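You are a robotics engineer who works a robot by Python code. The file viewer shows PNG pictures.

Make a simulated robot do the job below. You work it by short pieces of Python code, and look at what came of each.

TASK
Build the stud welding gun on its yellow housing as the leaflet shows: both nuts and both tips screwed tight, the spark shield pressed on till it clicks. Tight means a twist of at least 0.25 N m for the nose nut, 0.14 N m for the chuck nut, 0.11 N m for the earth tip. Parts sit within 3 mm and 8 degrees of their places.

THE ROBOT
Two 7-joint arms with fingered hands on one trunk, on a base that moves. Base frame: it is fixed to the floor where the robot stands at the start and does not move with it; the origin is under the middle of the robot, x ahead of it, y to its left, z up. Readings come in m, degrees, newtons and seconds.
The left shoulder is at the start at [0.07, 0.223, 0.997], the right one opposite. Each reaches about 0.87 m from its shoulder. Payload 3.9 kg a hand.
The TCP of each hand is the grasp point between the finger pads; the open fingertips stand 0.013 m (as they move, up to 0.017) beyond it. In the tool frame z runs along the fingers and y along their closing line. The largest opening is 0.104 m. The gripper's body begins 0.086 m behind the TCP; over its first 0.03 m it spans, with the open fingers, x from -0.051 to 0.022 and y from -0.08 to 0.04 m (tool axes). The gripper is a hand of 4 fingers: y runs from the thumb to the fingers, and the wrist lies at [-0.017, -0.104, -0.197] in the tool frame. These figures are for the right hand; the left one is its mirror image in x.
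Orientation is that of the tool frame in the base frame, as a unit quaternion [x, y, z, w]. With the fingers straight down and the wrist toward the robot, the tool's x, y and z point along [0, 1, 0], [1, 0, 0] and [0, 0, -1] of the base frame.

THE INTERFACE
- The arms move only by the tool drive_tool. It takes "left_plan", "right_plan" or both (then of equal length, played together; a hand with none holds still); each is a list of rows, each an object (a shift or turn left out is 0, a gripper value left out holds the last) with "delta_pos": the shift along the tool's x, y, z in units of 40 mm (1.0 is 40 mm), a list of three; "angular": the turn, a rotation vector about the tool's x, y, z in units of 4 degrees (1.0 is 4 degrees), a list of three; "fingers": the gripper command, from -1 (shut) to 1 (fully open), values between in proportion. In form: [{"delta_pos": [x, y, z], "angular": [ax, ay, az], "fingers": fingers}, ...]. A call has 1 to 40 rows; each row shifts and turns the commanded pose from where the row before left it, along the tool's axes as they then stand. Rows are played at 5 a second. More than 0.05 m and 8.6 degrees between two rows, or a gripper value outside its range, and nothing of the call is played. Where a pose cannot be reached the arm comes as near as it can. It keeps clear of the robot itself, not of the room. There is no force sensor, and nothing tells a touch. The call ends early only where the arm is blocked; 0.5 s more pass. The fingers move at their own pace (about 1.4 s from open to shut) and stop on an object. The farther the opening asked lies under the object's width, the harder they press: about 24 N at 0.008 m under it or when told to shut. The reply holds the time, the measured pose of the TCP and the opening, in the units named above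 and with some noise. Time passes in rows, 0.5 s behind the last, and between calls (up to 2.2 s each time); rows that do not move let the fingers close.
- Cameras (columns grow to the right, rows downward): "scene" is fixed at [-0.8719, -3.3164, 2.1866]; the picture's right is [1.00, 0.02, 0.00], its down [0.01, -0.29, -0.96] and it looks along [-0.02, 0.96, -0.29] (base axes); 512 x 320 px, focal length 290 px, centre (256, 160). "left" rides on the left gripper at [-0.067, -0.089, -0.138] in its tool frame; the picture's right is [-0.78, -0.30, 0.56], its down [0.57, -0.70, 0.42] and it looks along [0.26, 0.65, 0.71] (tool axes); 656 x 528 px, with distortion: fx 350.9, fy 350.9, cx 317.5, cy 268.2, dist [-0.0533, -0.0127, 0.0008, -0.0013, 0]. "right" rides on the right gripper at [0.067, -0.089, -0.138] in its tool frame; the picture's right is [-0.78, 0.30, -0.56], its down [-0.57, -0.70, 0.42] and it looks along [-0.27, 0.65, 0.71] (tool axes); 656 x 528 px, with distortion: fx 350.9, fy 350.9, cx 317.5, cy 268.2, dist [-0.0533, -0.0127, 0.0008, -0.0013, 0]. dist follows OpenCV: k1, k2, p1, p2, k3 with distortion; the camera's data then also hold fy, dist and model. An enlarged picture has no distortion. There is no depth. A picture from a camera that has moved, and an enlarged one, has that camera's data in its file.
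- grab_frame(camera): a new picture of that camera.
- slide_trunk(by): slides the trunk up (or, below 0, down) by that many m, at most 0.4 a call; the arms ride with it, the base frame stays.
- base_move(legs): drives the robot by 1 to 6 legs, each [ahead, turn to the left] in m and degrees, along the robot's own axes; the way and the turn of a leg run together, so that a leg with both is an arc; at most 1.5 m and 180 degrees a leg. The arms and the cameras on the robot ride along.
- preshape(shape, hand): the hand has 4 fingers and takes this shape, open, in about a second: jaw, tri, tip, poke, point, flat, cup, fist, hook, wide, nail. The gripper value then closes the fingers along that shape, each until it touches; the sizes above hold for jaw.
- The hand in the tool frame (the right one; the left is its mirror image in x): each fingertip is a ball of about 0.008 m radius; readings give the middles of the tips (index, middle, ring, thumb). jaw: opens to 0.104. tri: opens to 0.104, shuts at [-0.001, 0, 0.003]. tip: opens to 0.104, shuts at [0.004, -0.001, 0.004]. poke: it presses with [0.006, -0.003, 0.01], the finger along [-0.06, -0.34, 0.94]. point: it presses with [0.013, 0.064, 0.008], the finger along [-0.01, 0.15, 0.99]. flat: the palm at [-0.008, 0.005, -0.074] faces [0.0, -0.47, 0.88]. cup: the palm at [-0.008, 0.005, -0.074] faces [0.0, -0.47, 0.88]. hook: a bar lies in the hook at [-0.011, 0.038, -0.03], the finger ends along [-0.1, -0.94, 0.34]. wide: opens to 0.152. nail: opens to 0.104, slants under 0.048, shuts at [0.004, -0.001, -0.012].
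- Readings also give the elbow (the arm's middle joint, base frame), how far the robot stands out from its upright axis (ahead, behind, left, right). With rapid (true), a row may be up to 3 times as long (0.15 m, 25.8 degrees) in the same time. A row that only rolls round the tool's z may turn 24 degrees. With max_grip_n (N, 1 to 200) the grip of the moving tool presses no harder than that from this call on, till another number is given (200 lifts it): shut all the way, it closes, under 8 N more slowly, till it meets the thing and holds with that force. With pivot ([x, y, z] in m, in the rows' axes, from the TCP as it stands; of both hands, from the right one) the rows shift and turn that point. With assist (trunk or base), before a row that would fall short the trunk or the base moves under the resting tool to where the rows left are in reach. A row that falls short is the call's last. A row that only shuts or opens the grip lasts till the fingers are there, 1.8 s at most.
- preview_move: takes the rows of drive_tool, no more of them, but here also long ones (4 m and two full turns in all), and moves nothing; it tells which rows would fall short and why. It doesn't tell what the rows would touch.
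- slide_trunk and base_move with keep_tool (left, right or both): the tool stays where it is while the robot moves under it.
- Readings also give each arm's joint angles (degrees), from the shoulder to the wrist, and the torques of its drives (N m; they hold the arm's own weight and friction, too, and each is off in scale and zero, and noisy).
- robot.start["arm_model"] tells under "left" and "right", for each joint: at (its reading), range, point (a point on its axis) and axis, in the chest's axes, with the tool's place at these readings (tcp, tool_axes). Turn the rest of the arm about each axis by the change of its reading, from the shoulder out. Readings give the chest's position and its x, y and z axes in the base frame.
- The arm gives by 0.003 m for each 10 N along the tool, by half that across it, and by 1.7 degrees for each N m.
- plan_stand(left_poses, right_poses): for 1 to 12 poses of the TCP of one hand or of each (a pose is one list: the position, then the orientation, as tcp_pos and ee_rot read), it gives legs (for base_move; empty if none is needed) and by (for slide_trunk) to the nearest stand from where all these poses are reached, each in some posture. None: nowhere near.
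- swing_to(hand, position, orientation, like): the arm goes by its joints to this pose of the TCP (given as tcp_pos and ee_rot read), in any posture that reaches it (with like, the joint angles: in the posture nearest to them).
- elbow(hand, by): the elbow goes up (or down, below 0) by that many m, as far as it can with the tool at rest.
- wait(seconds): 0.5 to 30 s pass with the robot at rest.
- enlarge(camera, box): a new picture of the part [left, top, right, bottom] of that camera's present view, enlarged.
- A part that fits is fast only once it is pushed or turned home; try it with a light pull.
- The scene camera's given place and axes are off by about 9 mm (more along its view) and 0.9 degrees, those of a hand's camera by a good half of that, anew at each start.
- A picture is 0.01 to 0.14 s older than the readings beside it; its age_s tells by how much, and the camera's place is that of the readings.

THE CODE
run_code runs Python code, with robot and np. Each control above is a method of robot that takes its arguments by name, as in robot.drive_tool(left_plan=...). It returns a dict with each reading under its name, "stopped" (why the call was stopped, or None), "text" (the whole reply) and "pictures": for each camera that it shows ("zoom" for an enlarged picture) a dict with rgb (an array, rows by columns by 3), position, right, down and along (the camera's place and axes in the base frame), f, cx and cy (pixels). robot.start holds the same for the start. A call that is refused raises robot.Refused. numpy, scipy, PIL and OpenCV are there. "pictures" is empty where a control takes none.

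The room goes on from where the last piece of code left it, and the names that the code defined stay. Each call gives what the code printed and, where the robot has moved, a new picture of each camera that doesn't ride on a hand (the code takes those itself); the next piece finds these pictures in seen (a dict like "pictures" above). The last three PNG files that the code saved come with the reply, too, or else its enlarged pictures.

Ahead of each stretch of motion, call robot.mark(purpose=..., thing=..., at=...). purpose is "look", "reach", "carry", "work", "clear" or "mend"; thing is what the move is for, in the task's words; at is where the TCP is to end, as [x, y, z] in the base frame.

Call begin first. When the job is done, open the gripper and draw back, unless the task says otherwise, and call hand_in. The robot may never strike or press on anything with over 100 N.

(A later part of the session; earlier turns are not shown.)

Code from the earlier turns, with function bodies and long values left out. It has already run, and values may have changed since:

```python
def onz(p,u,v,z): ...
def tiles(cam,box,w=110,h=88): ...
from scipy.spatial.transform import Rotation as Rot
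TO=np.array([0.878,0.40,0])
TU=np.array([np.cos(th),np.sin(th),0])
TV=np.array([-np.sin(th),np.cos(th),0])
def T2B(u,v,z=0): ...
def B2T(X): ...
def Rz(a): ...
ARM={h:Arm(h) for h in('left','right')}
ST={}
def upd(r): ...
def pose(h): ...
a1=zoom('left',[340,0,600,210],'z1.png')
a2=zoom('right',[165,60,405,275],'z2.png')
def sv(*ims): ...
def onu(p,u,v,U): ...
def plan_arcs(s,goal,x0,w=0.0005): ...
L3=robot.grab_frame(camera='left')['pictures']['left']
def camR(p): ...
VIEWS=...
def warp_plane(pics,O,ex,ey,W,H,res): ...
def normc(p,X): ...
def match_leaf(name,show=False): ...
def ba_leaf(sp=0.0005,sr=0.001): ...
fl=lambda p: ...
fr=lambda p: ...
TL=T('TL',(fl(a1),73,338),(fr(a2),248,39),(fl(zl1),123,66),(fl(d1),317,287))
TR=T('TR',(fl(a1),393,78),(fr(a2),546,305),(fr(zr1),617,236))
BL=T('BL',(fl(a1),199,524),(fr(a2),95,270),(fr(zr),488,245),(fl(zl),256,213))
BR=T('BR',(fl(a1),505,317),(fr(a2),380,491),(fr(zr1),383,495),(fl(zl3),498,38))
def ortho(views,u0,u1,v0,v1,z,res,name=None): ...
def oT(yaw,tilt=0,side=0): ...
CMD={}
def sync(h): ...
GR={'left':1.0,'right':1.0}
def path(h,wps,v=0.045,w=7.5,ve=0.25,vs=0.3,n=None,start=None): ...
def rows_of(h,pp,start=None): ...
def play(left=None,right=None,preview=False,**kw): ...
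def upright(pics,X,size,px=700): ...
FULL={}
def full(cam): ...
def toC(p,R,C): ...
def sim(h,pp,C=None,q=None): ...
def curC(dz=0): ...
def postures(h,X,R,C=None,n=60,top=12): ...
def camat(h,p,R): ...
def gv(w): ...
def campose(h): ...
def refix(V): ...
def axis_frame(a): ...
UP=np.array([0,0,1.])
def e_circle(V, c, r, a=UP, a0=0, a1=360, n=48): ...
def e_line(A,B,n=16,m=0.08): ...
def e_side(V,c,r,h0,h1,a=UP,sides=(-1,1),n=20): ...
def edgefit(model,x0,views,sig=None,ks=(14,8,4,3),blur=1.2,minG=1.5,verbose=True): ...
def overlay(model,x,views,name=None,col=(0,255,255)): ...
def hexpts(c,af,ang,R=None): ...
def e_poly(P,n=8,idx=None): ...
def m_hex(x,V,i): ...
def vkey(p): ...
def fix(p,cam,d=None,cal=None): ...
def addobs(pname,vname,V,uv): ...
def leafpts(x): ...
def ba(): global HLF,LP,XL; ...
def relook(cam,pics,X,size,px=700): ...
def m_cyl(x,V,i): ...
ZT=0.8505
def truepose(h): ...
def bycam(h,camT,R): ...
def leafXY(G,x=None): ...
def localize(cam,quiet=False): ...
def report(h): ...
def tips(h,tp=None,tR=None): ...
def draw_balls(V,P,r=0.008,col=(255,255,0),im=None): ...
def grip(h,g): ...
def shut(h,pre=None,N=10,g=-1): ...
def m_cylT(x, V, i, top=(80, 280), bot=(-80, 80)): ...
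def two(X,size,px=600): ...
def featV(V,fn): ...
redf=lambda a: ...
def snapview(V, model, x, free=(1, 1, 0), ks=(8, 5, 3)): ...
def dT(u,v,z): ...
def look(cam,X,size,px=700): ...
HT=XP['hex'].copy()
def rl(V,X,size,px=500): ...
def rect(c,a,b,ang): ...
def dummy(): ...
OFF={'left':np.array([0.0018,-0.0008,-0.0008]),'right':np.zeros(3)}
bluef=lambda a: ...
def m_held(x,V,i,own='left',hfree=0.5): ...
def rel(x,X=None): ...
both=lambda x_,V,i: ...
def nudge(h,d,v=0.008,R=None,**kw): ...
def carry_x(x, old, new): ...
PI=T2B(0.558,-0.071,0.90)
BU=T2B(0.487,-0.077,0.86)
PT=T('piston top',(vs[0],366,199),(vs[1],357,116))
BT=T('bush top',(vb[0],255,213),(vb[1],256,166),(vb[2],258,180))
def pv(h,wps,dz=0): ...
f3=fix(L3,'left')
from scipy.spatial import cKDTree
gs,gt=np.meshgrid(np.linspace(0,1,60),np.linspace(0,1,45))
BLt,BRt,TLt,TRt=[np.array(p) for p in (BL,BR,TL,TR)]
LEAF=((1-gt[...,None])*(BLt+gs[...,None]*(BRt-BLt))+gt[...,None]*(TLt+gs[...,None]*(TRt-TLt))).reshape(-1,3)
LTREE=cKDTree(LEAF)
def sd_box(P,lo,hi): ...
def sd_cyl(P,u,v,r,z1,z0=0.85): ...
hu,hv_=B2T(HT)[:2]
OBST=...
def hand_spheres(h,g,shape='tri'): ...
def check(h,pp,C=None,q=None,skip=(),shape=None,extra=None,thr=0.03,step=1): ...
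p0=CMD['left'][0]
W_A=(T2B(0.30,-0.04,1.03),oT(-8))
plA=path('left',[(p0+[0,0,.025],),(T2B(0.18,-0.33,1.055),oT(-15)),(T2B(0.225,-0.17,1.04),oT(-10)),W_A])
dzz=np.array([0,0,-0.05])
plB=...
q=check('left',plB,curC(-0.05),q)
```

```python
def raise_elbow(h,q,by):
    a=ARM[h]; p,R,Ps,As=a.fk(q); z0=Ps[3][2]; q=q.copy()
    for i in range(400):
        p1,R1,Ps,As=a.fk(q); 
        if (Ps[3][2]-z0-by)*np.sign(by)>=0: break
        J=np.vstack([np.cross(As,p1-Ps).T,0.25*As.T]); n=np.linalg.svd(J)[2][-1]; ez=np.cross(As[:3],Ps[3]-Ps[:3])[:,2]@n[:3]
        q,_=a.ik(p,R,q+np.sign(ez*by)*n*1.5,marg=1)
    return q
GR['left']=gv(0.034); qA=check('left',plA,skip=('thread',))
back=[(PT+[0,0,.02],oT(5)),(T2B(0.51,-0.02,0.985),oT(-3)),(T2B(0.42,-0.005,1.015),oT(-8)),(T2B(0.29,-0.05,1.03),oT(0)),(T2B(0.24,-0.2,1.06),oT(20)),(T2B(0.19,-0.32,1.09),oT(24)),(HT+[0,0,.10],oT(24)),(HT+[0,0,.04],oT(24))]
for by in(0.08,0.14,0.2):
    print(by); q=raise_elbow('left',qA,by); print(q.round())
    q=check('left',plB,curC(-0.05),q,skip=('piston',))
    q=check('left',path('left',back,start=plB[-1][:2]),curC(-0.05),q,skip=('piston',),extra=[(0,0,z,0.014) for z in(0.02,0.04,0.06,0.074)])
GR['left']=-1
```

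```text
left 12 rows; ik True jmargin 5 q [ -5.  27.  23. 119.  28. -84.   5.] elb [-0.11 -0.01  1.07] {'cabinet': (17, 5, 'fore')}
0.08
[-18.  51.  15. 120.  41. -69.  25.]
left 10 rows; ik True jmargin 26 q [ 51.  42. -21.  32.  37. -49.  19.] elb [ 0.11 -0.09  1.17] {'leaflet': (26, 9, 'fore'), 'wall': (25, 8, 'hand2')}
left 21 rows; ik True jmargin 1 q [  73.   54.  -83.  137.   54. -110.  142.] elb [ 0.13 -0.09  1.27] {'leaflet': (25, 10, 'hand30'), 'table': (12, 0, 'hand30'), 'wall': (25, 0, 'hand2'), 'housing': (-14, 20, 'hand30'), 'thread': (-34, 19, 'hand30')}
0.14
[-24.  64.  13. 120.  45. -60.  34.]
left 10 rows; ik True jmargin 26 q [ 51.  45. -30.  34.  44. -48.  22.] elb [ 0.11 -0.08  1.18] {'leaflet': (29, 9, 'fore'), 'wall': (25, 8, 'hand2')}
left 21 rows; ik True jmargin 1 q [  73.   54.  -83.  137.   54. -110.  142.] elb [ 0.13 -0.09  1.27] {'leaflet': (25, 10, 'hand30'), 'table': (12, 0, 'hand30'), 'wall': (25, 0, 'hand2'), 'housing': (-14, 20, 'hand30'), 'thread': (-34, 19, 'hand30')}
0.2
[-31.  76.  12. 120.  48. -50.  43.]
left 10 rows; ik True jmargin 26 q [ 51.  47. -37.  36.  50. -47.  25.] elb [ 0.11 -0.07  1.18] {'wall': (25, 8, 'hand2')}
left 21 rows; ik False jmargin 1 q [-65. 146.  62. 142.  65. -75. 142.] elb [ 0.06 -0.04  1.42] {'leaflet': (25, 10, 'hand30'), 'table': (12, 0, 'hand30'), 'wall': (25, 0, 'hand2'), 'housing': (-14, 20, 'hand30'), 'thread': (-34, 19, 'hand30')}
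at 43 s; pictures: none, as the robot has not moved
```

```python
p0=CMD['left'][0]; R_=CMD['left'][1]
pp=[(p0,R_,gv(0.034))]; GR['left']=gv(0.034)
W_A=(T2B(0.42,-0.01,1.025),oT(-8))
plA=path('left',[(p0+[0,0,.025],),(T2B(0.2,-0.33,1.045),oT(-12)),(T2B(0.255,-0.17,1.035),oT(-8)),(T2B(0.31,-0.05,1.03),),W_A])
q=check('left',plA,skip=('thread',),thr=0.04)
plB=path('left',[(T2B(0.51,-0.02,0.97),oT(-3)),(PT+[0,0,.024],oT(5))],start=[W_A[0]+dzz,W_A[1]])
q=check('left',plB,curC(-0.05),q,thr=0.04)
robot.mark(purpose='clear',thing='blue spring (step 3)',at=(p0+[0,0,.03]).round(3).tolist())
play(pp+plA[:3]); VV=two(HT-[0,0,.005],0.07); sv(('z1.png',np.hstack([V['rgb'] for V in VV])))
REST=plA[3:]
```

```text
left 15 rows; ik True jmargin 11 q [ 13.  36.  20.  89.  31. -76.  -0.] elb [-0.01 -0.01  1.11] {'leaflet': (17, 8, 'hand1'), 'cabinet': (19, 6, 'fore')}
left 7 rows; ik True jmargin 33 q [ 51.  36.   1.  35.  20. -56.  12.] elb [ 0.11 -0.11  1.17] {'leaflet': (34, 6, 'fore'), 'cabinet': (38, 0, 'fore'), 'wall': (25, 6, 'hand2'), 'sill': (37, 6, 'hand15'), 'piston': (12, 4, 'hand0')}
left t 45.2 T [ 0.1763 -0.356   1.0433] err mm [-2.3  3.4  0.4] deg [-0.12  0.19 -0.52] open 0.0335 q [1.6, 12.8, -28.0, 132.0, -9.6, -96.9, 34.2] elb [-0.12 -0.1   1.04]
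loc l45.2 133 rms 0.67 [ 0.35  0.16 -0.05] [ 0.043 -0.027  0.021]
loc r45.2 192 rms 0.38 [ 0.49 -0.2   0.02] [-0.028 -0.046 -0.01 ]
at 45 s; pictures: scene, z1.png
```

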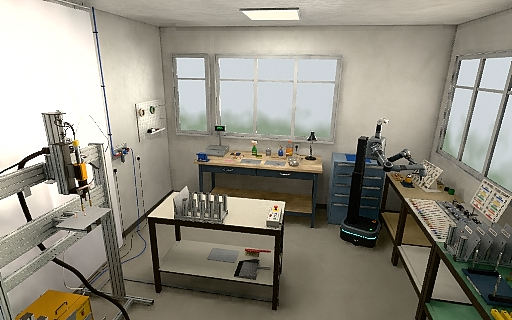

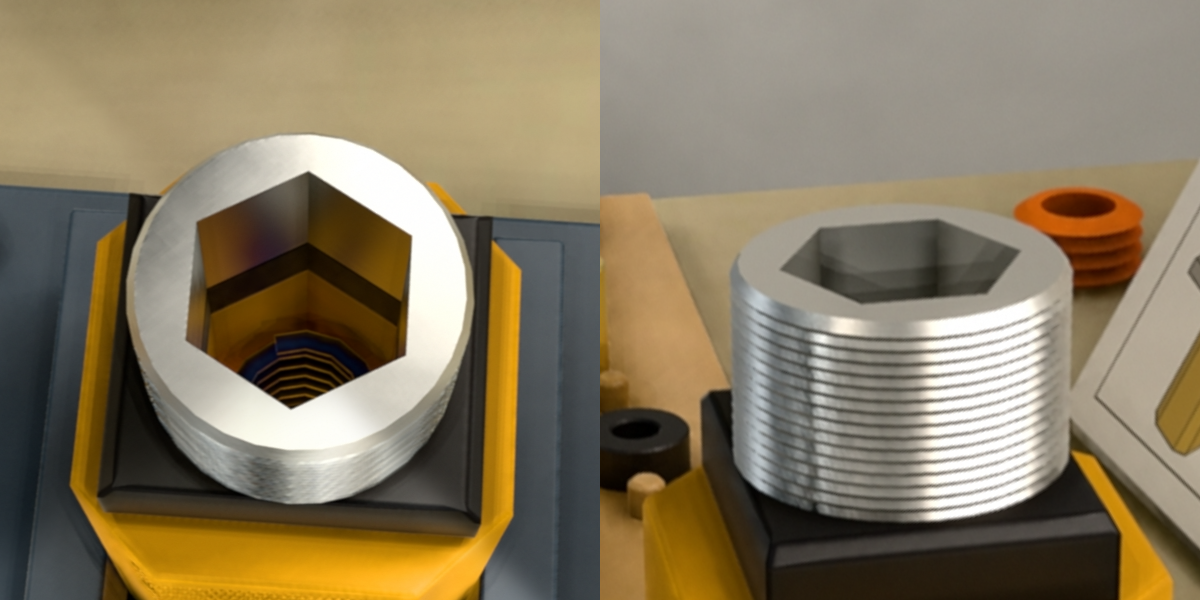

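```python
for z in(0.94,0.93,0.92): print(z,((B2T(onz(VV[0],307,333,z))-B2T(HT))*1000).round(1))
robot.mark(purpose='reach',thing='piston (step 4)',at=(PT-[0,0,.006]).round(3).tolist())
plA=path('left',[(T2B(0.235,-0.25,1.04),oT(-8)),(T2B(0.255,-0.13,1.035),),(T2B(0.32,-0.035,1.03),),W_A],vs=0.5)
q=check('left',plA,thr=0.04); play(plA)
def trunk(by,keep=None):
    z0=ST['chest position'][2]; r=upd(robot.slide_trunk(by=by,**({'keep_tool':keep} if keep else {})))
    for h in('left','right'):
        if keep not in(h,'both'): CMD[h][0]=CMD[h][0]+[0,0,by]
        p,R=pose(h); print(h,'t',ST['time'],((p-CMD[h][0])*1000).round(1),ST[h+'_joint angles'],B2T(ST[h+'_elbow']).round(2))
    print('chest',ST['chest position'])
trunk(-0.05,'right')
localize('left'); report('left')
PI46=look('left',PI,0.13); BU46=look('left',BU,0.06); PL46=look('left',T2B(0.545,-0.22,0.89),0.22,900)
sv(('z1.png',np.hstack([PI46['rgb'],BU46['rgb']])),('z2.png',PL46['rgb']),('l.png',FULL['left']['rgb']))
```

```text
0.94 [  9.4  -0.5 -47.9]
0.93 [ 12.5  -0.4 -57.9]
0.92 [ 15.6  -0.2 -67.9]
left 13 rows; ik True jmargin 11 q [ 13.  37.  19.  89.  32. -75.   0.] elb [-0.01 -0.01  1.11] {'leaflet': (28, 6, 'hand1'), 'cabinet': (21, 3, 'fore')}
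left t 48.3 T [ 0.4189 -0.0108  1.0255] err mm [-1.2 -0.6  0.5] deg [-0.32  0.05 -0.09] open 0.0335 q [12.7, 36.8, 19.7, 89.4, 32.1, -75.8, 0.0] elb [-0.02 -0.    1.11]
left t 49.7 [-2.4 -0.3  1.3] [12.6, 36.7, 19.6, 89.5, 32.0, -75.6, 0.1] [-0.02 -0.01  1.06]
right t 49.7 [ 0.2 -1.1  0.9] [38.1, 54.0, -28.8, 90.1, 131.1, -62.4, -69.3] [-0.23 -0.81  1.16]
chest [0.5192, 0.1318, 1.2763]
leaflet not in view
left true-cmd mm [-1.9  0.6  0.5] deg [-0.28 -0.19 -0.09]
at 50 s; pictures: scene, z1.png, z2.png, l.png
```

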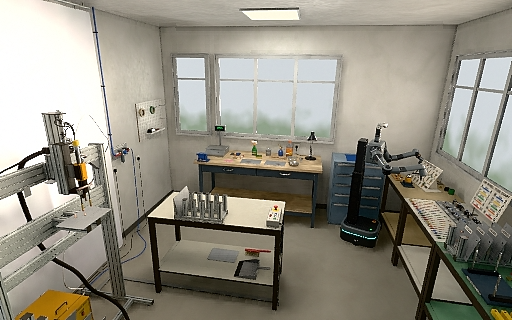

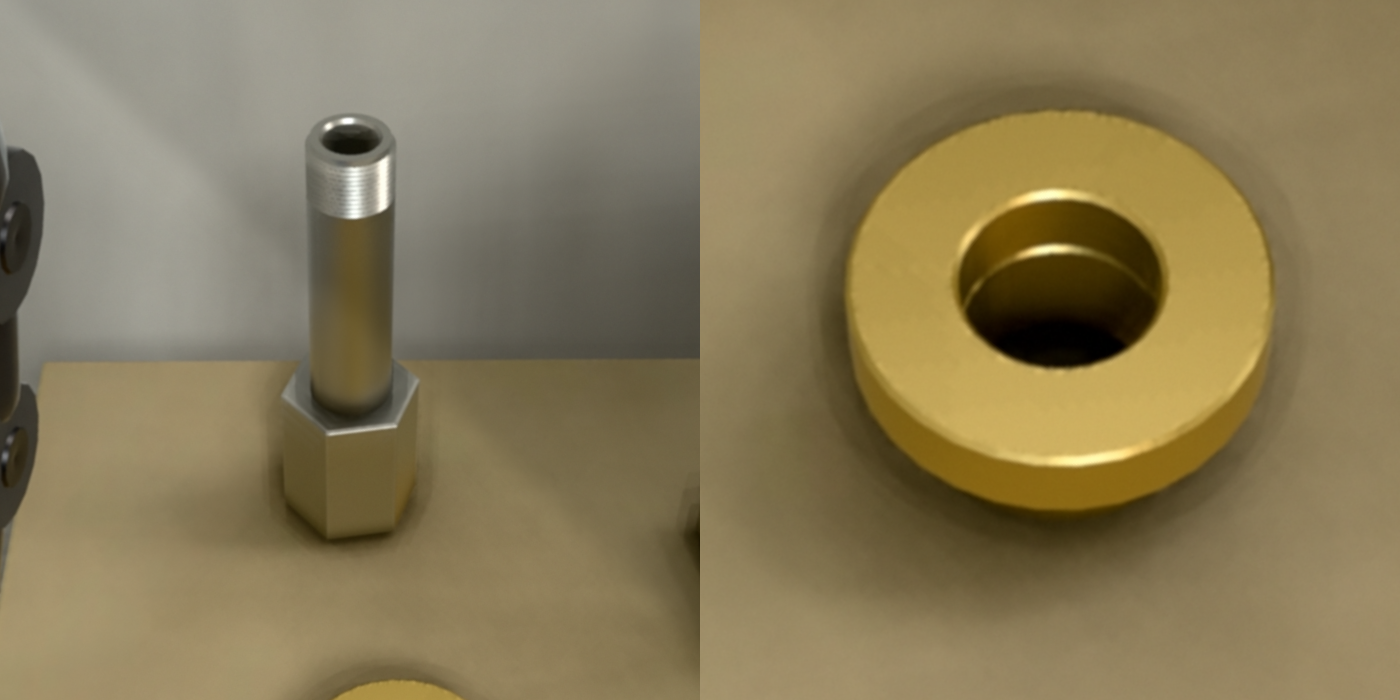

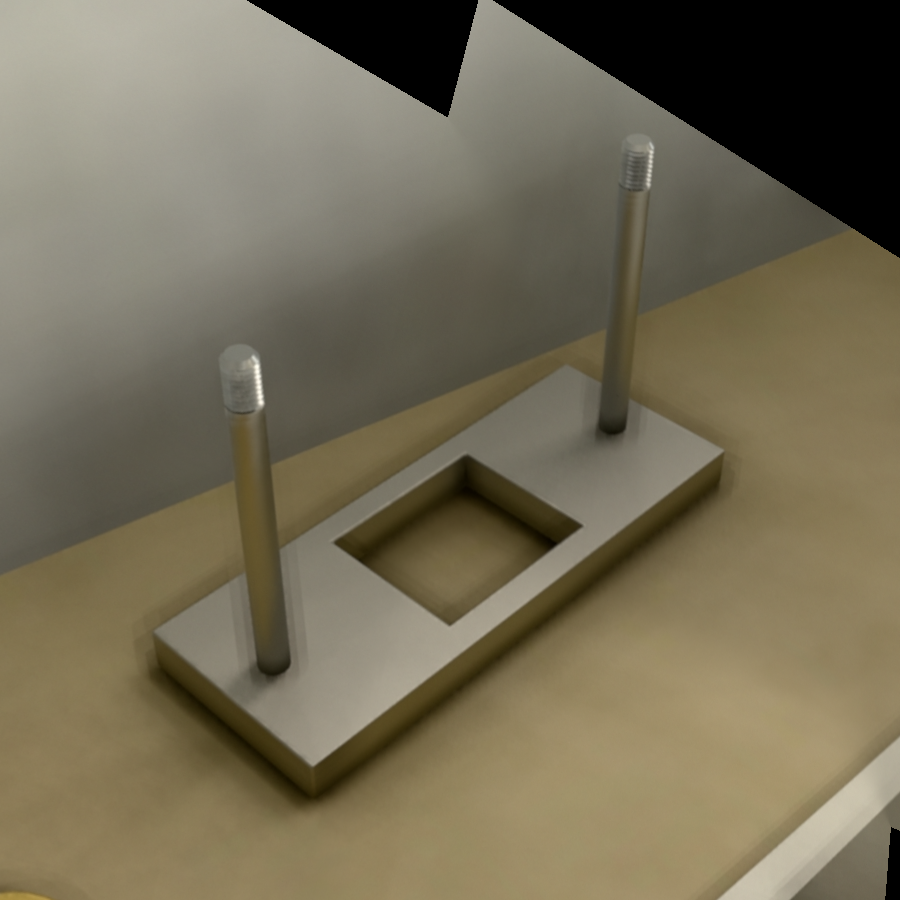

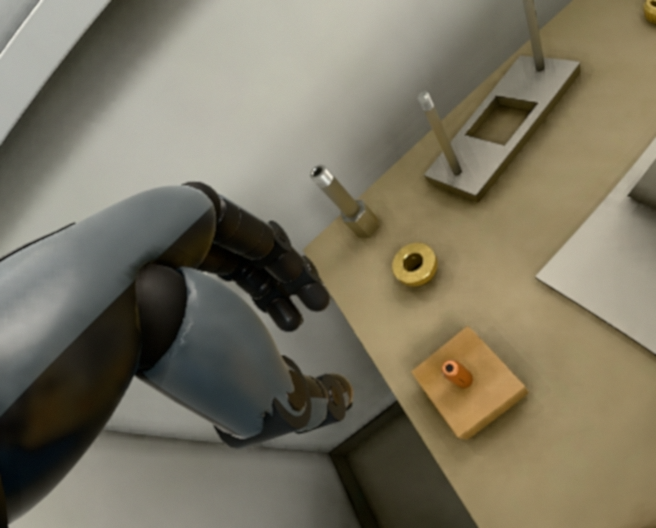

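```python
def tiltR(x3,x4):
    a=UP+x3*TU+x4*TV; a/=np.linalg.norm(a); k=np.cross(UP,a); return Rot.from_rotvec(k*(np.arcsin(min(1,np.linalg.norm(k)))/max(np.linalg.norm(k),1e-12))).as_matrix()
def m_pist(x,V,i,shaft=(0.04,0.088),top=True,bottom=True):
    # bottom centre(3), tilt(2), yaw, AF, hex h, shaft r, total h
    R=tiltR(x[3],x[4]); a=R[:,2]; c=x[:3]; af,hh,r,H=x[6:10]; E=[]
    B=hexpts(c,af,x[5],R); Tp=B+a*hh; n=[(B[k]+B[(k+1)%6])/2-c for k in range(6)]; vis=[n[k]@(V['position']-B[k])>0 for k in range(6)]
    for k in range(6):
        if vis[k] and bottom: E.append(e_line(B[k],B[(k+1)%6],6,0.15))
        if vis[k] or vis[k-1]: E.append(e_line(B[k],Tp[k],12,0.12))
    E+=e_side(V,c,r,*shaft,a,n=20)
    if top: E.append(e_circle(V,c+a*H,r-0.0009,a,120,240,10))
    return E
vp=[rl(PI46,PI,0.11,800),relook(*VIEWS['L3'],PI,0.11,800),relook(*VIEWS['L0'],PI,0.11,800)]
xp=np.r_[PT[:2],ZT,0,0,-21,0.0236,0.032,0.0077,0.093]
xp=edgefit(m_pist,xp,vp,[.003,.003,.002,0,0,8,.001,.0003,.0005,.002],ks=(16,10,6,4,3)); print(B2T(xp[:3]).round(4),xp[5:].round(4))
overlay(m_pist,xp,vp[:2],'z1.png')
def m_bush(x,V,i):
    a=tiltR(x[3],x[4])[:,2]; c=x[:3]  # top centre
    return [e_circle(V,c,x[5],a,85,275,30),e_circle(V,c-a*x[7],x[5],a,-80,80,30),e_circle(V,c,x[6],a,-80,80,20)]
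vb=[rl(BU46,BU,0.06),relook(*VIEWS['L3'],BU,0.06,500),relook(*VIEWS['L0'],BU,0.06,500)]
xb=edgefit(m_bush,np.r_[BT,0,0,0.0177,0.0086,0.0075],vb,[.003,.003,.002,0,0,.001,.001,.002],ks=(16,10,6,4,3)); print(B2T(xb[:3]).round(4),xb[5:].round(4))
overlay(m_bush,xb,vb,'z2.png')
def m_plate(x,V,i,legs=(0.015,0.075)):
    # centre of the top face(3), tilt(2), yaw, length, width, hole v, hole u, leg offset, leg r, thickness
    R=tiltR(x[3],x[4])@Rz(x[5]-9); c=x[:3]; a=R[:,2]; rc=lambda A,B:np.array([c+R@[i*A/2,j*B/2,0] for i,j in((1,1),(-1,1),(-1,-1),(1,-1))])
    E=e_poly(rc(x[7],x[6]),16)+e_poly(rc(x[9],x[8]),10)
    for s in(-1,1): E+=e_side(V,c+R@[0,s*x[10],0],x[11],*legs,a,n=12)
    return E
PC=T2B(0.5435,-0.22,0.861)
vq=[PL46,relook(*VIEWS['L3'],PC,0.2,900)]
xq=edgefit(m_plate,np.r_[PC,0,0,10.6,0.150,0.058,0.049,0.042,0.0627,0.0037,0.01],vq,[.005,.005,.003,0,0,3,.005,.003,.002,.002,.002,.0005,0],ks=(25,16,10,6,4,3)); print(B2T(xq[:3]).round(4),xq[5:].round(4))
overlay(m_plate,xq,vq,'z3.png')
CH46=look('left',T2B(0.394,-0.049,0.89),0.06); CN46=look('left',T2B(0.535,-0.39,0.857),0.07); F46=FULL['left']; TL46=tiles('left',[520,130,656,380],w=150,h=120)
```

```text
fit inliers 0.32 med px 0.16
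[ 0.566  -0.0714  0.851 ] [-2.15968e+01  2.40000e-02  3.20000e-02  7.90000e-03  9.06000e-02]
fit inliers 0.25 med px 0.20
[ 0.4872 -0.0776  0.8714] [0.0177 0.0086 0.0076]
fit inliers 0.53 med px 0.27
[ 0.5437 -0.222   0.8619] [1.10719e+01 1.51500e-01 5.76000e-02 4.98000e-02 4.20000e-02 6.21000e-02
 3.90000e-03 1.00000e-02]
at 50 s; pictures: z1.png, z2.png, z3.png
```

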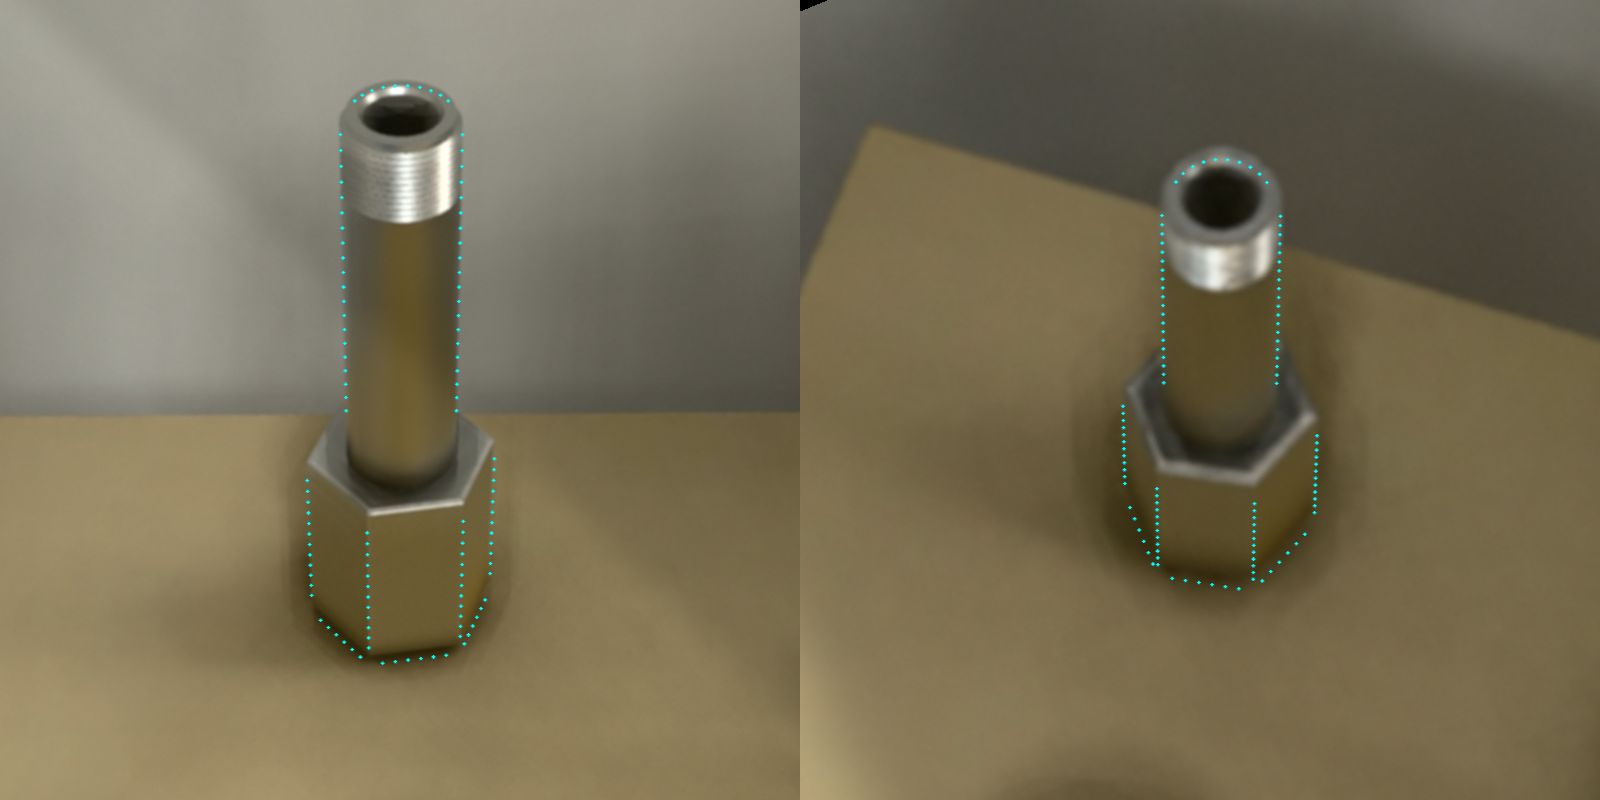

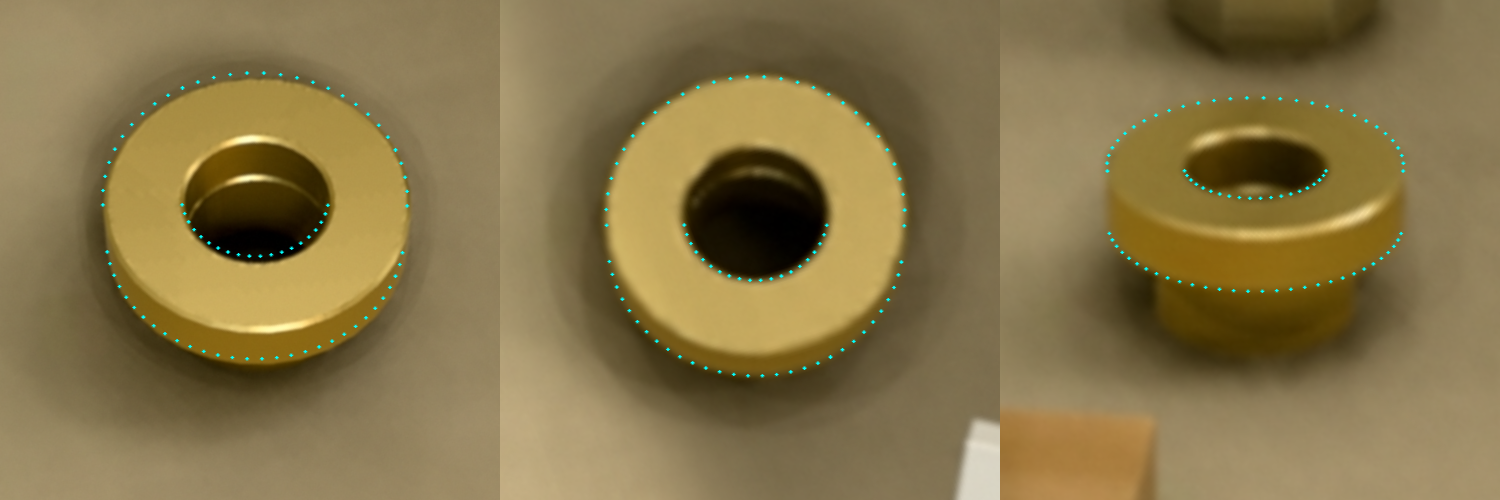

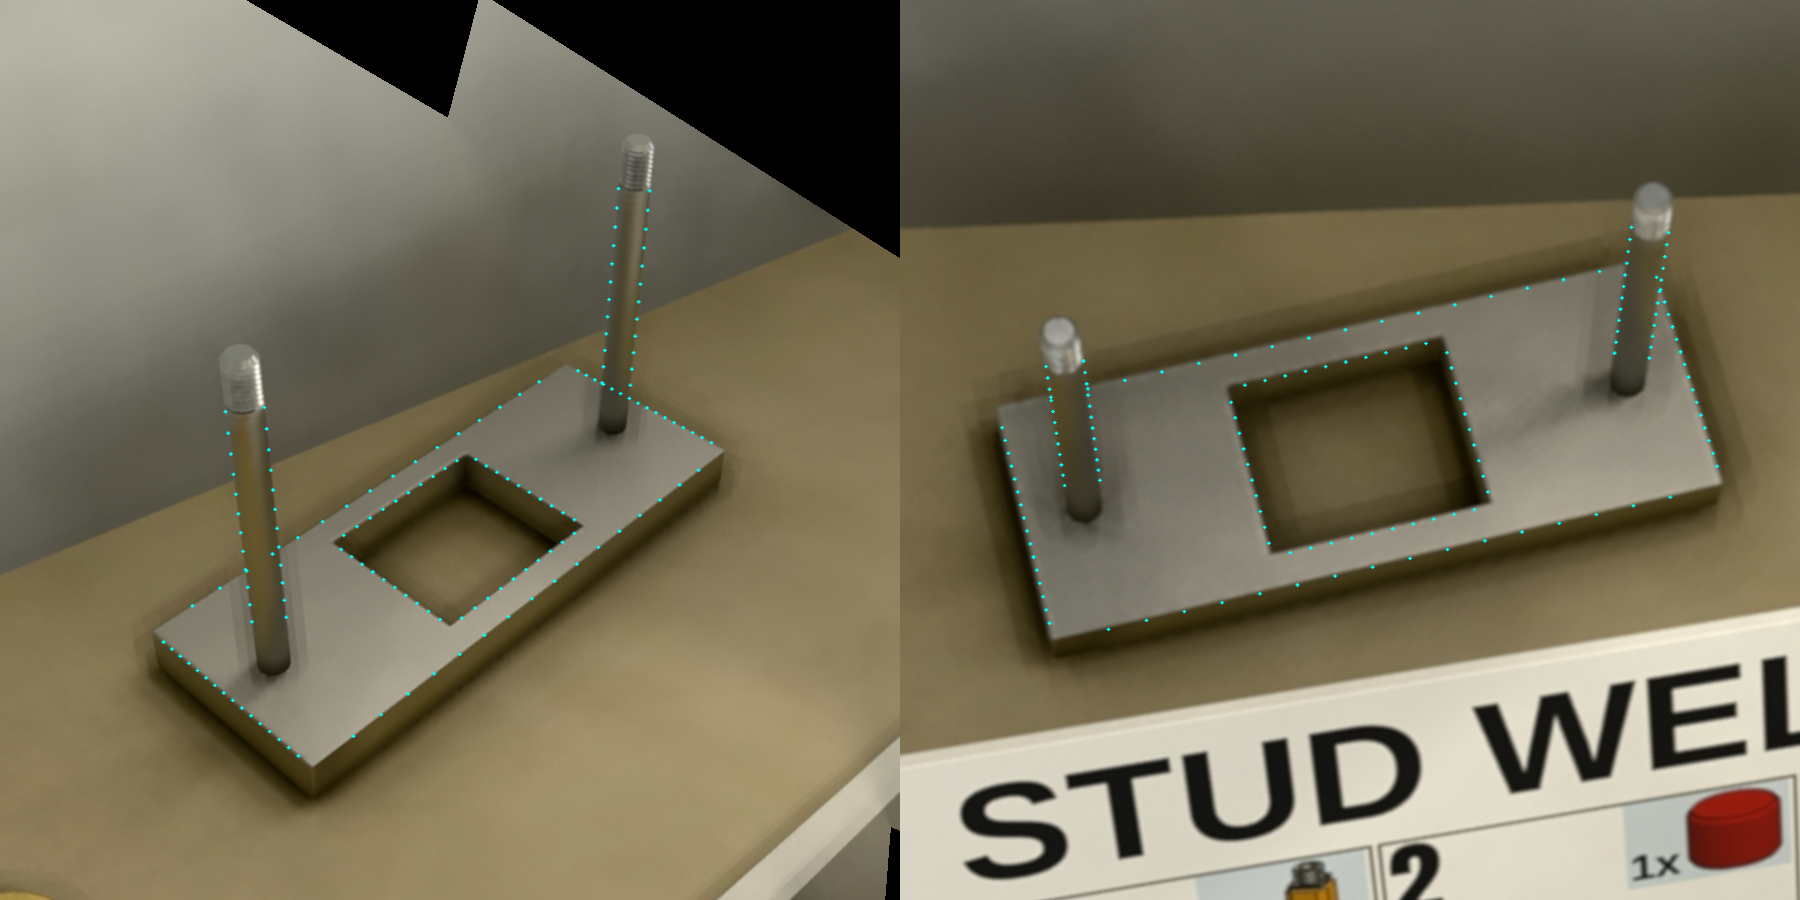

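```python
PT=xp[:3]+UP*0.092; OFF['left']=np.array([0.0015,-0.0003,-0.0007])
Rg=oT(4); G=PT-UP*0.0065-Rg@[0.0006,0.0033,0]+OFF['left']
plB=path('left',[(T2B(0.505,-0.022,0.972),oT(-3)),(G+[0,0,.030],Rg),(G,)],ve=0.08,v=0.035)
q=check('left',plB,thr=0.04); r=play(plB,preview=True)
if 'every row' in r['text']:
    play(plB); tp,tR=report('left'); V=look('left',PI+[0,0,.005],0.11,800)
    x=edgefit(lambda x,V,i:m_pist(x,V,i,top=False),xp,[V],[.002,.002,0,0,0,0,0,0,0,0],ks=(12,8,4,3)); print(((x-xp)[:3]*1000).round(2),'top in tool',(tR.T@(x[:3]+UP*.092-tp)*1000).round(1))
    sv(('z1.png',draw_balls(V,tips('left')[[0,1,3]],im=overlay(m_pist,x,[V]))),('l.png',FULL['left']['rgb']))
```

```text
left 9 rows; ik True jmargin 26 q [ 52.  35.  -1.  28.  22. -50.  10.] elb [ 0.12 -0.11  1.17] {'leaflet': (21, 8, 'fore'), 'cabinet': (40, 0, 'fore'), 'wall': (27, 6, 'hand2'), 'sill': (39, 5, 'hand15'), 'piston': (9, 7, 'hand11')}
9 every row is in reach
left fingertips at the last pose, as now bent (base frame): [[1.446, 0.23, 0.932], [1.448, 0.25, 0.932], [1.418, 0.271, 0.99], [1.396, 0.243, 0.933]]
left t 51.9 T [ 0.5612 -0.0682  0.9453] err mm [-2.4  4.5  9.5] deg [-0.27 -0.72  0.06] open 0.0335 q [50.0, 35.6, 0.5, 32.3, 21.1, -51.8, 11.3] elb [ 0.11 -0.11  1.16]
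left true-cmd mm [-5.   2.8  2.4] deg [-0.06 -0.11  0.09]
fit inliers 0.58 med px 0.47
[0.25 0.01 0.  ] top in tool [-1.6  7.2 -4.8]
at 52 s; pictures: scene, z1.png, l.png
```

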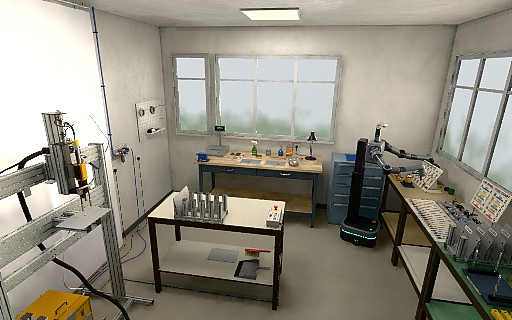

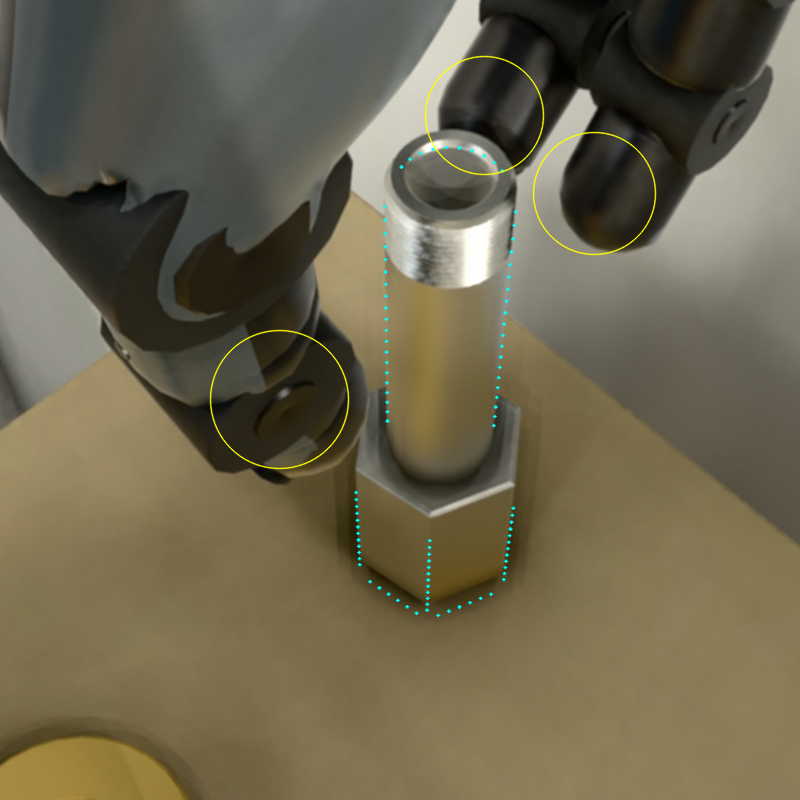

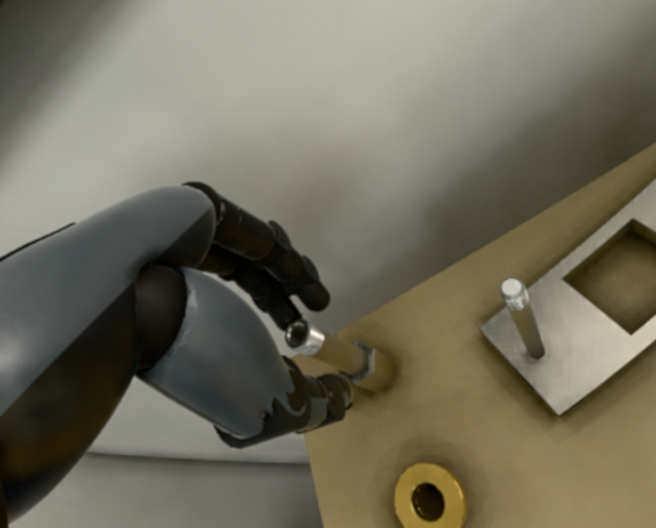

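```python
def intool(h,X):
    tp,tR=truepose(h); return tR.T@(np.array(X)-tp)
tp,tR=report('left'); V=look('left',PI+[0,0,.005],0.11,800)
mp0=lambda x,V,i:m_pist(x,V,i,top=False)
x=edgefit(mp0,xp,[V],[.002,.002,0,0,0,0,0,0,0,0],ks=(12,8,4,3)); e=intool('left',x[:3]+UP*.092); print(e*1000)
d=e-np.array([0.0006,0.0033,-0.0065])
nudge('left',tR@d)
tp,tR=report('left'); V=look('left',PI+[0,0,.005],0.11,800)
x=edgefit(mp0,xp,[V],[.002,.002,0,0,0,0,0,0,0,0],ks=(12,8,4,3)); e=intool('left',x[:3]+UP*.092); print(e*1000)
sv(('z1.png',draw_balls(V,tips('left')[[0,1,3]],im=overlay(m_pist,x,[V]))))
```

```text
left true-cmd mm [-2.9  0.6  0.1] deg [ 0.17 -0.12 -0.07]
fit inliers 0.55 med px 0.50
[ 0.32674907  4.7925683  -7.10169412]
left t 52.8 T [ 0.5634 -0.07    0.9381] err mm [-2.   2.7  1.7] deg [ 0.15 -0.17 -0.11] open 0.0335 q [50.5, 35.5, 0.2, 30.8, 21.4, -51.3, 10.7] elb [ 0.11 -0.11  1.16]
left true-cmd mm [-2.2  1.6  1.6] deg [ 0.02 -0.13 -0.03]
fit inliers 0.61 med px 0.40
[-1.11191283  4.96554977 -4.94119908]
at 53 s; pictures: scene, z1.png
```

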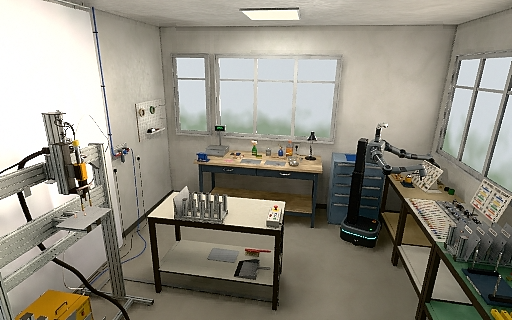

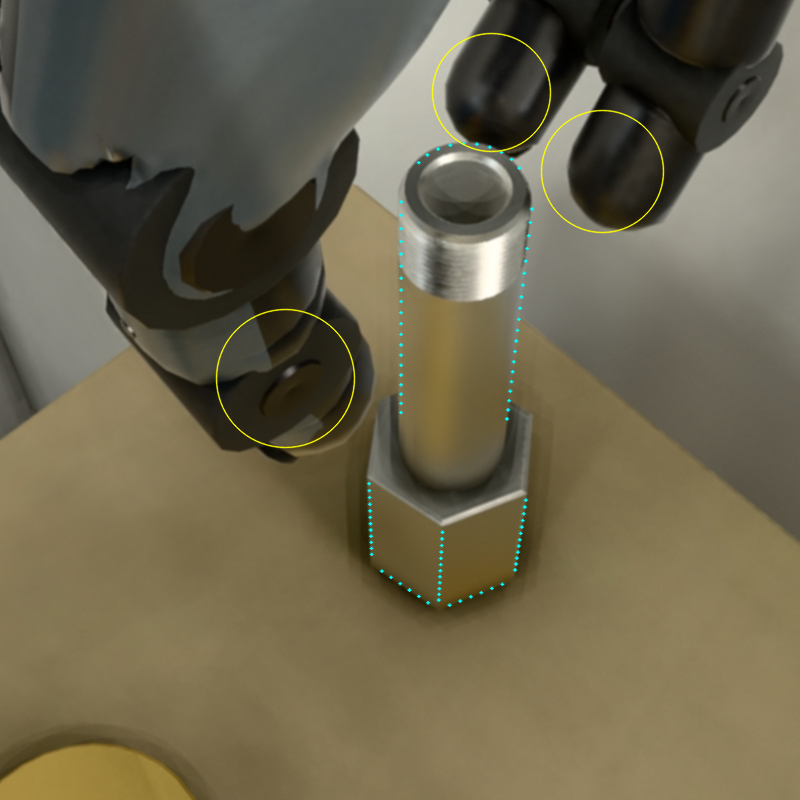

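```python
tp,tR=report('left'); V=look('left',PI+[0,0,.005],0.11,800)
x=edgefit(m_pist,xp,[V],[.002,.002,.002,0,0,0,0,0,0,0],ks=(12,8,4,3)); e=intool('left',x[:3]+UP*.092); print(e*1000)
d=e-np.array([0.0006,0.0033,-0.0065]); d=np.clip(d,-0.002,0.002)
shut('left',[(CMD['left'][0]+tR@d,CMD['left'][1],GR['left'])],N=18)
tp,tR=report('left'); V=look('left',PI+[0,0,.005],0.11,800)
def m_pist_own(x,V,i):
    R=tiltR(x[3],x[4]); a=R[:,2]; E=m_pist(x,V,i); return E
x=edgefit(m_pist_own,x,[V],[.002,.002,.0007,.02,.02,3,0,0,0,0],ks=(12,8,4,3)); print(((x-xp)[:3]*1000).round(2),np.degrees(x[3:5]),x[5],intool('left',x[:3])*1000)
sv(('z1.png',draw_balls(V,tips('left')[[0,1,3]],im=overlay(m_pist,x,[V]))))
```

```text
left true-cmd mm [-2.2  1.6  1.6] deg [ 0.02 -0.13 -0.03]
fit inliers 0.47 med px 0.43
[ 0.22176041  5.96828171 -1.46580394]
left t 54.9 T [ 0.565  -0.0719  0.9346] err mm [-2.6  1.2  0.2] deg [ 0.15 -0.17 -0.11] open 0.0063 q [52.5, 35.4, -0.7, 27.2, 22.0, -49.6, 10.3] elb [ 0.12 -0.12  1.17]
tips [[-7.5, 7.9, 3.4], [11.0, 8.5, 3.9], [30.7, -7.0, -60.3], [0.0, -14.2, 2.8]]
left true-cmd mm [-2.2  1.3  0.6] deg [ 0.05  0.06 -0.04]
Traceback (most recent call last):
  File "code56", line 9, in <module>
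    x=edgefit(m_pist_own,x,[V],[.002,.002,.0007,.02,.02,3,0,0,0,0],ks=(12,8,4,3)); print(((x-xp)[:3]*1000).round(2),np.degrees(x[3:5]),x[5],intool('left',x[:3])*1000)
  File "code27", line 39, in edgefit
    x[fr_]=least_squares(f,x[fr_],loss='cauchy',f_scale=max(0.8,k/6),x_scale=sig[fr_]).x
           ~~~~~~~~~~~~~^^^^^^^^^^^^^^^^^^^^^^^^^^^^^^^^^^^^^^^^^^^^^^^^^^^^^^^^^^^^^^
  File "code27", line 38, in f
    return np.concatenate([(((proj(V,getP(xx,i)[0])-obs[i][0])*obs[i][1]).sum(1))*obs[i][2] for i,V in enumerate(views)]+[(y-x0[fr_])/sig[fr_]])
                              ~~~~~~~~~~~~~~~~~~~~~^~~~~~~~~~
ValueError: operands could not be broadcast together with shapes (116,2) (98,2)
at 55 s; pictures: scene, 552_zoom.png, 553_zoom.png, 554_zoom.png
```

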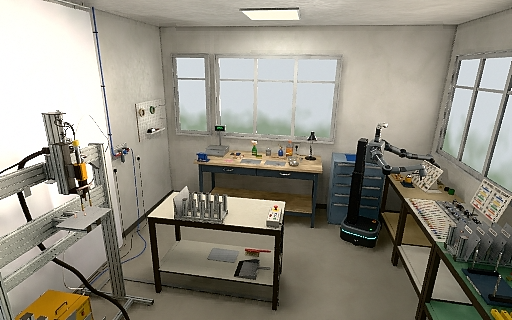

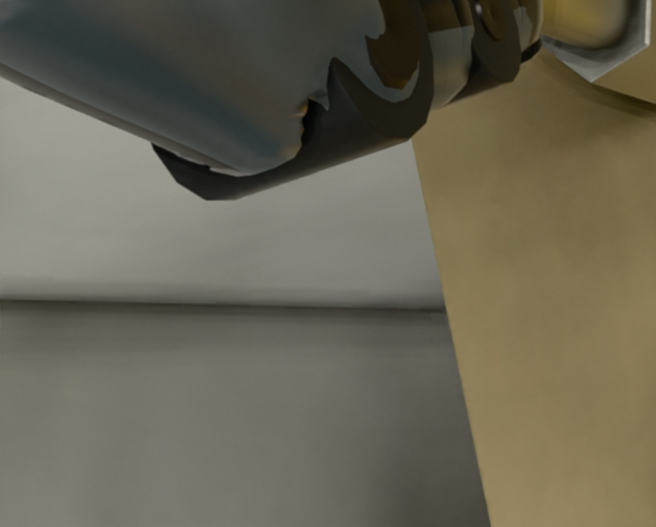

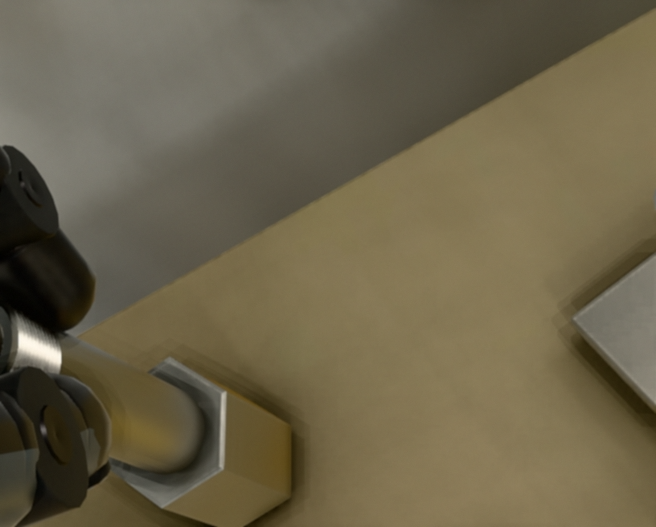

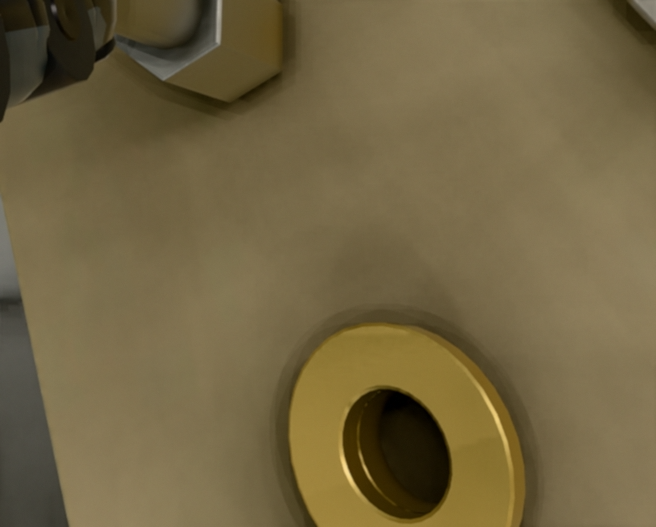

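```python
def mk_pist(xref,own='left',top=True):
    def m(x,V,i):
        R=tiltR(x[3],x[4]); a=R[:,2]; c=x[:3]; af,hh,r,H=x[6:10]; E=[]
        B=hexpts(c,af,x[5],R); Tp=B+a*hh; B0=hexpts(xref[:3],af,xref[5]); w=V['position']-xref[:3]; w[2]=0; w/=np.linalg.norm(w)
        n=np.array([(B0[k]+B0[(k+1)%6])/2-xref[:3] for k in range(6)]); n/=np.linalg.norm(n,axis=1)[:,None]; vis=n@w>0.12
        for k in range(6):
            if vis[k]: E.append(e_line(B[k],B[(k+1)%6],6,0.15))
            if vis[k] or vis[k-1]: E.append(e_line(B[k],Tp[k],12,0.12))
        if V['cam']==own: E+=e_side(V,c,r,0.04,0.075,a,sides=(1,),n=24)+e_side(V,c,r,0.04,0.052,a,sides=(-1,),n=8)
        else: E+=e_side(V,c,r,0.036,0.068,a,n=24)
        if top: E.append(e_circle(V,c+a*H,r-0.0009,a,100,200,10))
        return E
    return m
tp,tR=report('left'); V=look('left',PI+[0,0,.005],0.11,800)
x=edgefit(mk_pist(xp),xp,[V],[.002,.002,.001,.02,.02,3,0,0,0,0],ks=(12,8,4,3)); print(((x-xp)[:3]*1000).round(2),np.degrees(x[3:5]),x[5],intool('left',x[:3])*1000)
sv(('z1.png',draw_balls(V,tips('left')[[0,1,3]],im=overlay(mk_pist(xp),x,[V]))))
```

```text
left true-cmd mm [-2.2  1.3  0.6] deg [ 0.05  0.06 -0.04]
fit inliers 0.61 med px 0.18
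[-0.7  -0.59  3.6 ] [-0.88476354 -0.35451628] -23.991804075940664 [-4.37789423e-01  7.39404409e-03  8.03698005e+01]
at 55 s; pictures: z1.png
```

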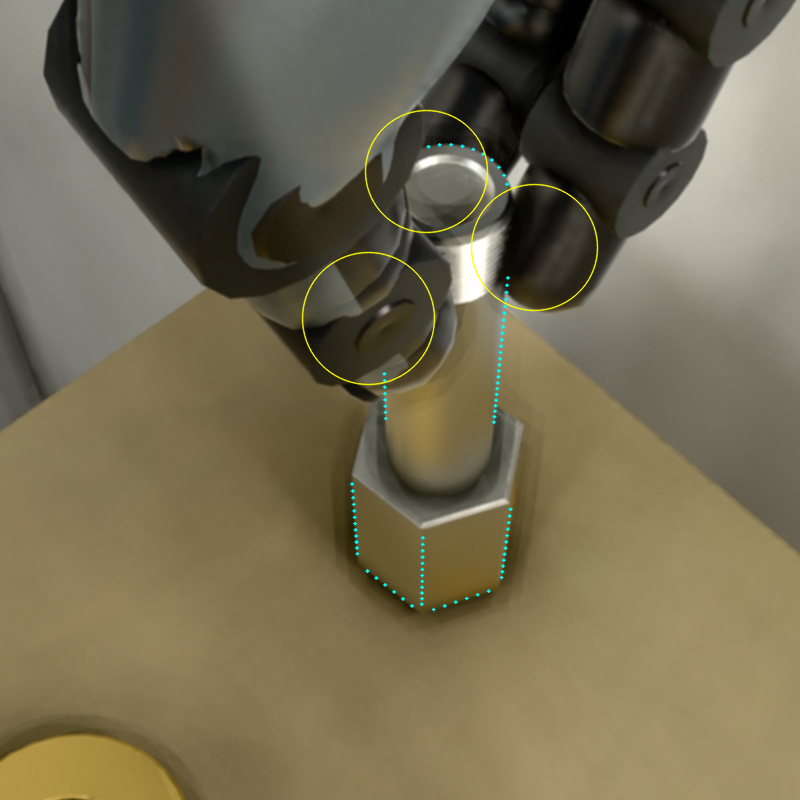

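```python
xp1=x.copy(); xp1[:3]=xp[:3]+[-0.0004,-0.0004,0]; pose1=(tp,tR); inh=tR.T@(xp1[:3]-tp)
EXP=[(inh[0],inh[1],z,0.014) for z in(0.03,0.05,0.07)]
yawp=4+(-0.8-xp1[5]); print('place yaw',yawp)
tgt=HT+[0,0,0.010]-oT(yawp)@inh
p0=CMD['left'][0]; W_B=(T2B(0.41,-0.005,0.995),oT(-5))
pl1=path('left',[(p0+dT(-3,0,25),),(T2B(0.505,-0.02,0.975),oT(-2)),W_B],v=0.04)
q=check('left',pl1,skip=('piston',),extra=EXP)
up=np.array([0,0,0.11])
pl2=path('left',[(T2B(0.29,-0.04,1.10),oT(0)),(T2B(0.235,-0.2,1.10),oT(15)),(T2B(0.18,-0.34,1.10),oT(yawp)),(tgt+OFF['left']+[0,0,.008],),(tgt+OFF['left'],)],start=[W_B[0]+up,W_B[1]],ve=0.08)
q=check('left',pl2,curC(0.11),q,skip=('piston',),extra=EXP)
check('right',[(CMD['right'][0],CMD['right'][1],1)],curC(0.11)); dummy()
```

```text
place yaw 27.191804075940663
left 8 rows; ik True jmargin 25 q [ 13.  36.  21.  93.  29. -79.   3.] elb [-0.02 -0.01  1.06] {'leaflet': (25, 0, 'fore'), 'table': (11, 0, 'hand29'), 'wall': (28, 0, 'hand2'), 'chuck': (30, 7, 'hand29')}
left 15 rows; ik True jmargin 1 q [   5.   -4.  -39.  113.  -41. -113.   71.] elb [-0.14 -0.19  1.1 ] {'thread': (9, 14, 'hand29')}
right 1 rows; ik True jmargin 36 q [ 34.  45. -32.  78. 128. -64. -82.] elb [-0.23 -0.78  1.23] {}
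at 55 s; pictures: n.png
```

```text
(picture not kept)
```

```python
qB=check('left',pl1,skip=('piston',),extra=EXP,thr=0)
for tz in(0.11,0.14):
  for by in(0.06,0.12,0.18):
    q=raise_elbow('left',qB,by); print(tz,by,q.round(),end=' ')
    pl2=path('left',[(T2B(0.29,-0.04,1.10),oT(0)),(T2B(0.235,-0.2,1.10),oT(15)),(T2B(0.18,-0.34,1.10),oT(yawp)),(tgt+OFF['left']+[0,0,.008],),(tgt+OFF['left'],)],start=[W_B[0]+[0,0,tz],W_B[1]],ve=0.08)
    q=check('left',pl2,curC(tz),q,skip=('piston','thread'),extra=EXP)
dummy()
```

```text
left 8 rows; ik True jmargin 25 q [ 13.  36.  21.  93.  29. -79.   3.] elb [-0.02 -0.01  1.06] {}
0.11 0.06 [  4.  57.   7.  95.  46. -67.  19.] left 15 rows; ik True jmargin 1 q [   5.   -4.  -39.  113.  -41. -113.   71.] elb [-0.14 -0.19  1.1 ] {}
0.11 0.12 [  1.  72.  -3.  96.  55. -56.  28.] left 15 rows; ik True jmargin 1 q [  58.   48.  -80.  130.   39. -114.  140.] elb [ 0.12 -0.09  1.3 ] {}
0.11 0.18 [  2.  85. -15.  97.  62. -46.  36.] left 15 rows; ik True jmargin 1 q [  58.   48.  -80.  130.   39. -114.  140.] elb [ 0.12 -0.09  1.3 ] {}
0.14 0.06 [  4.  57.   7.  95.  46. -67.  19.] left 15 rows; ik True jmargin 1 q [   6.    4.  -43.  112.  -32. -113.   80.] elb [-0.11 -0.16  1.13] {}
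0.14 0.12 [  1.  72.  -3.  96.  55. -56.  28.] left 15 rows; ik True jmargin 1 q [  50.   45.  -79.  126.   31. -114.  136.] elb [ 0.1  -0.08  1.29] {}
0.14 0.18 [  2.  85. -15.  97.  62. -46.  36.] left 15 rows; ik True jmargin 1 q [  50.   45.  -79.  126.   31. -114.  136.] elb [ 0.1  -0.08  1.29] {}
at 55 s; pictures: n.png
```

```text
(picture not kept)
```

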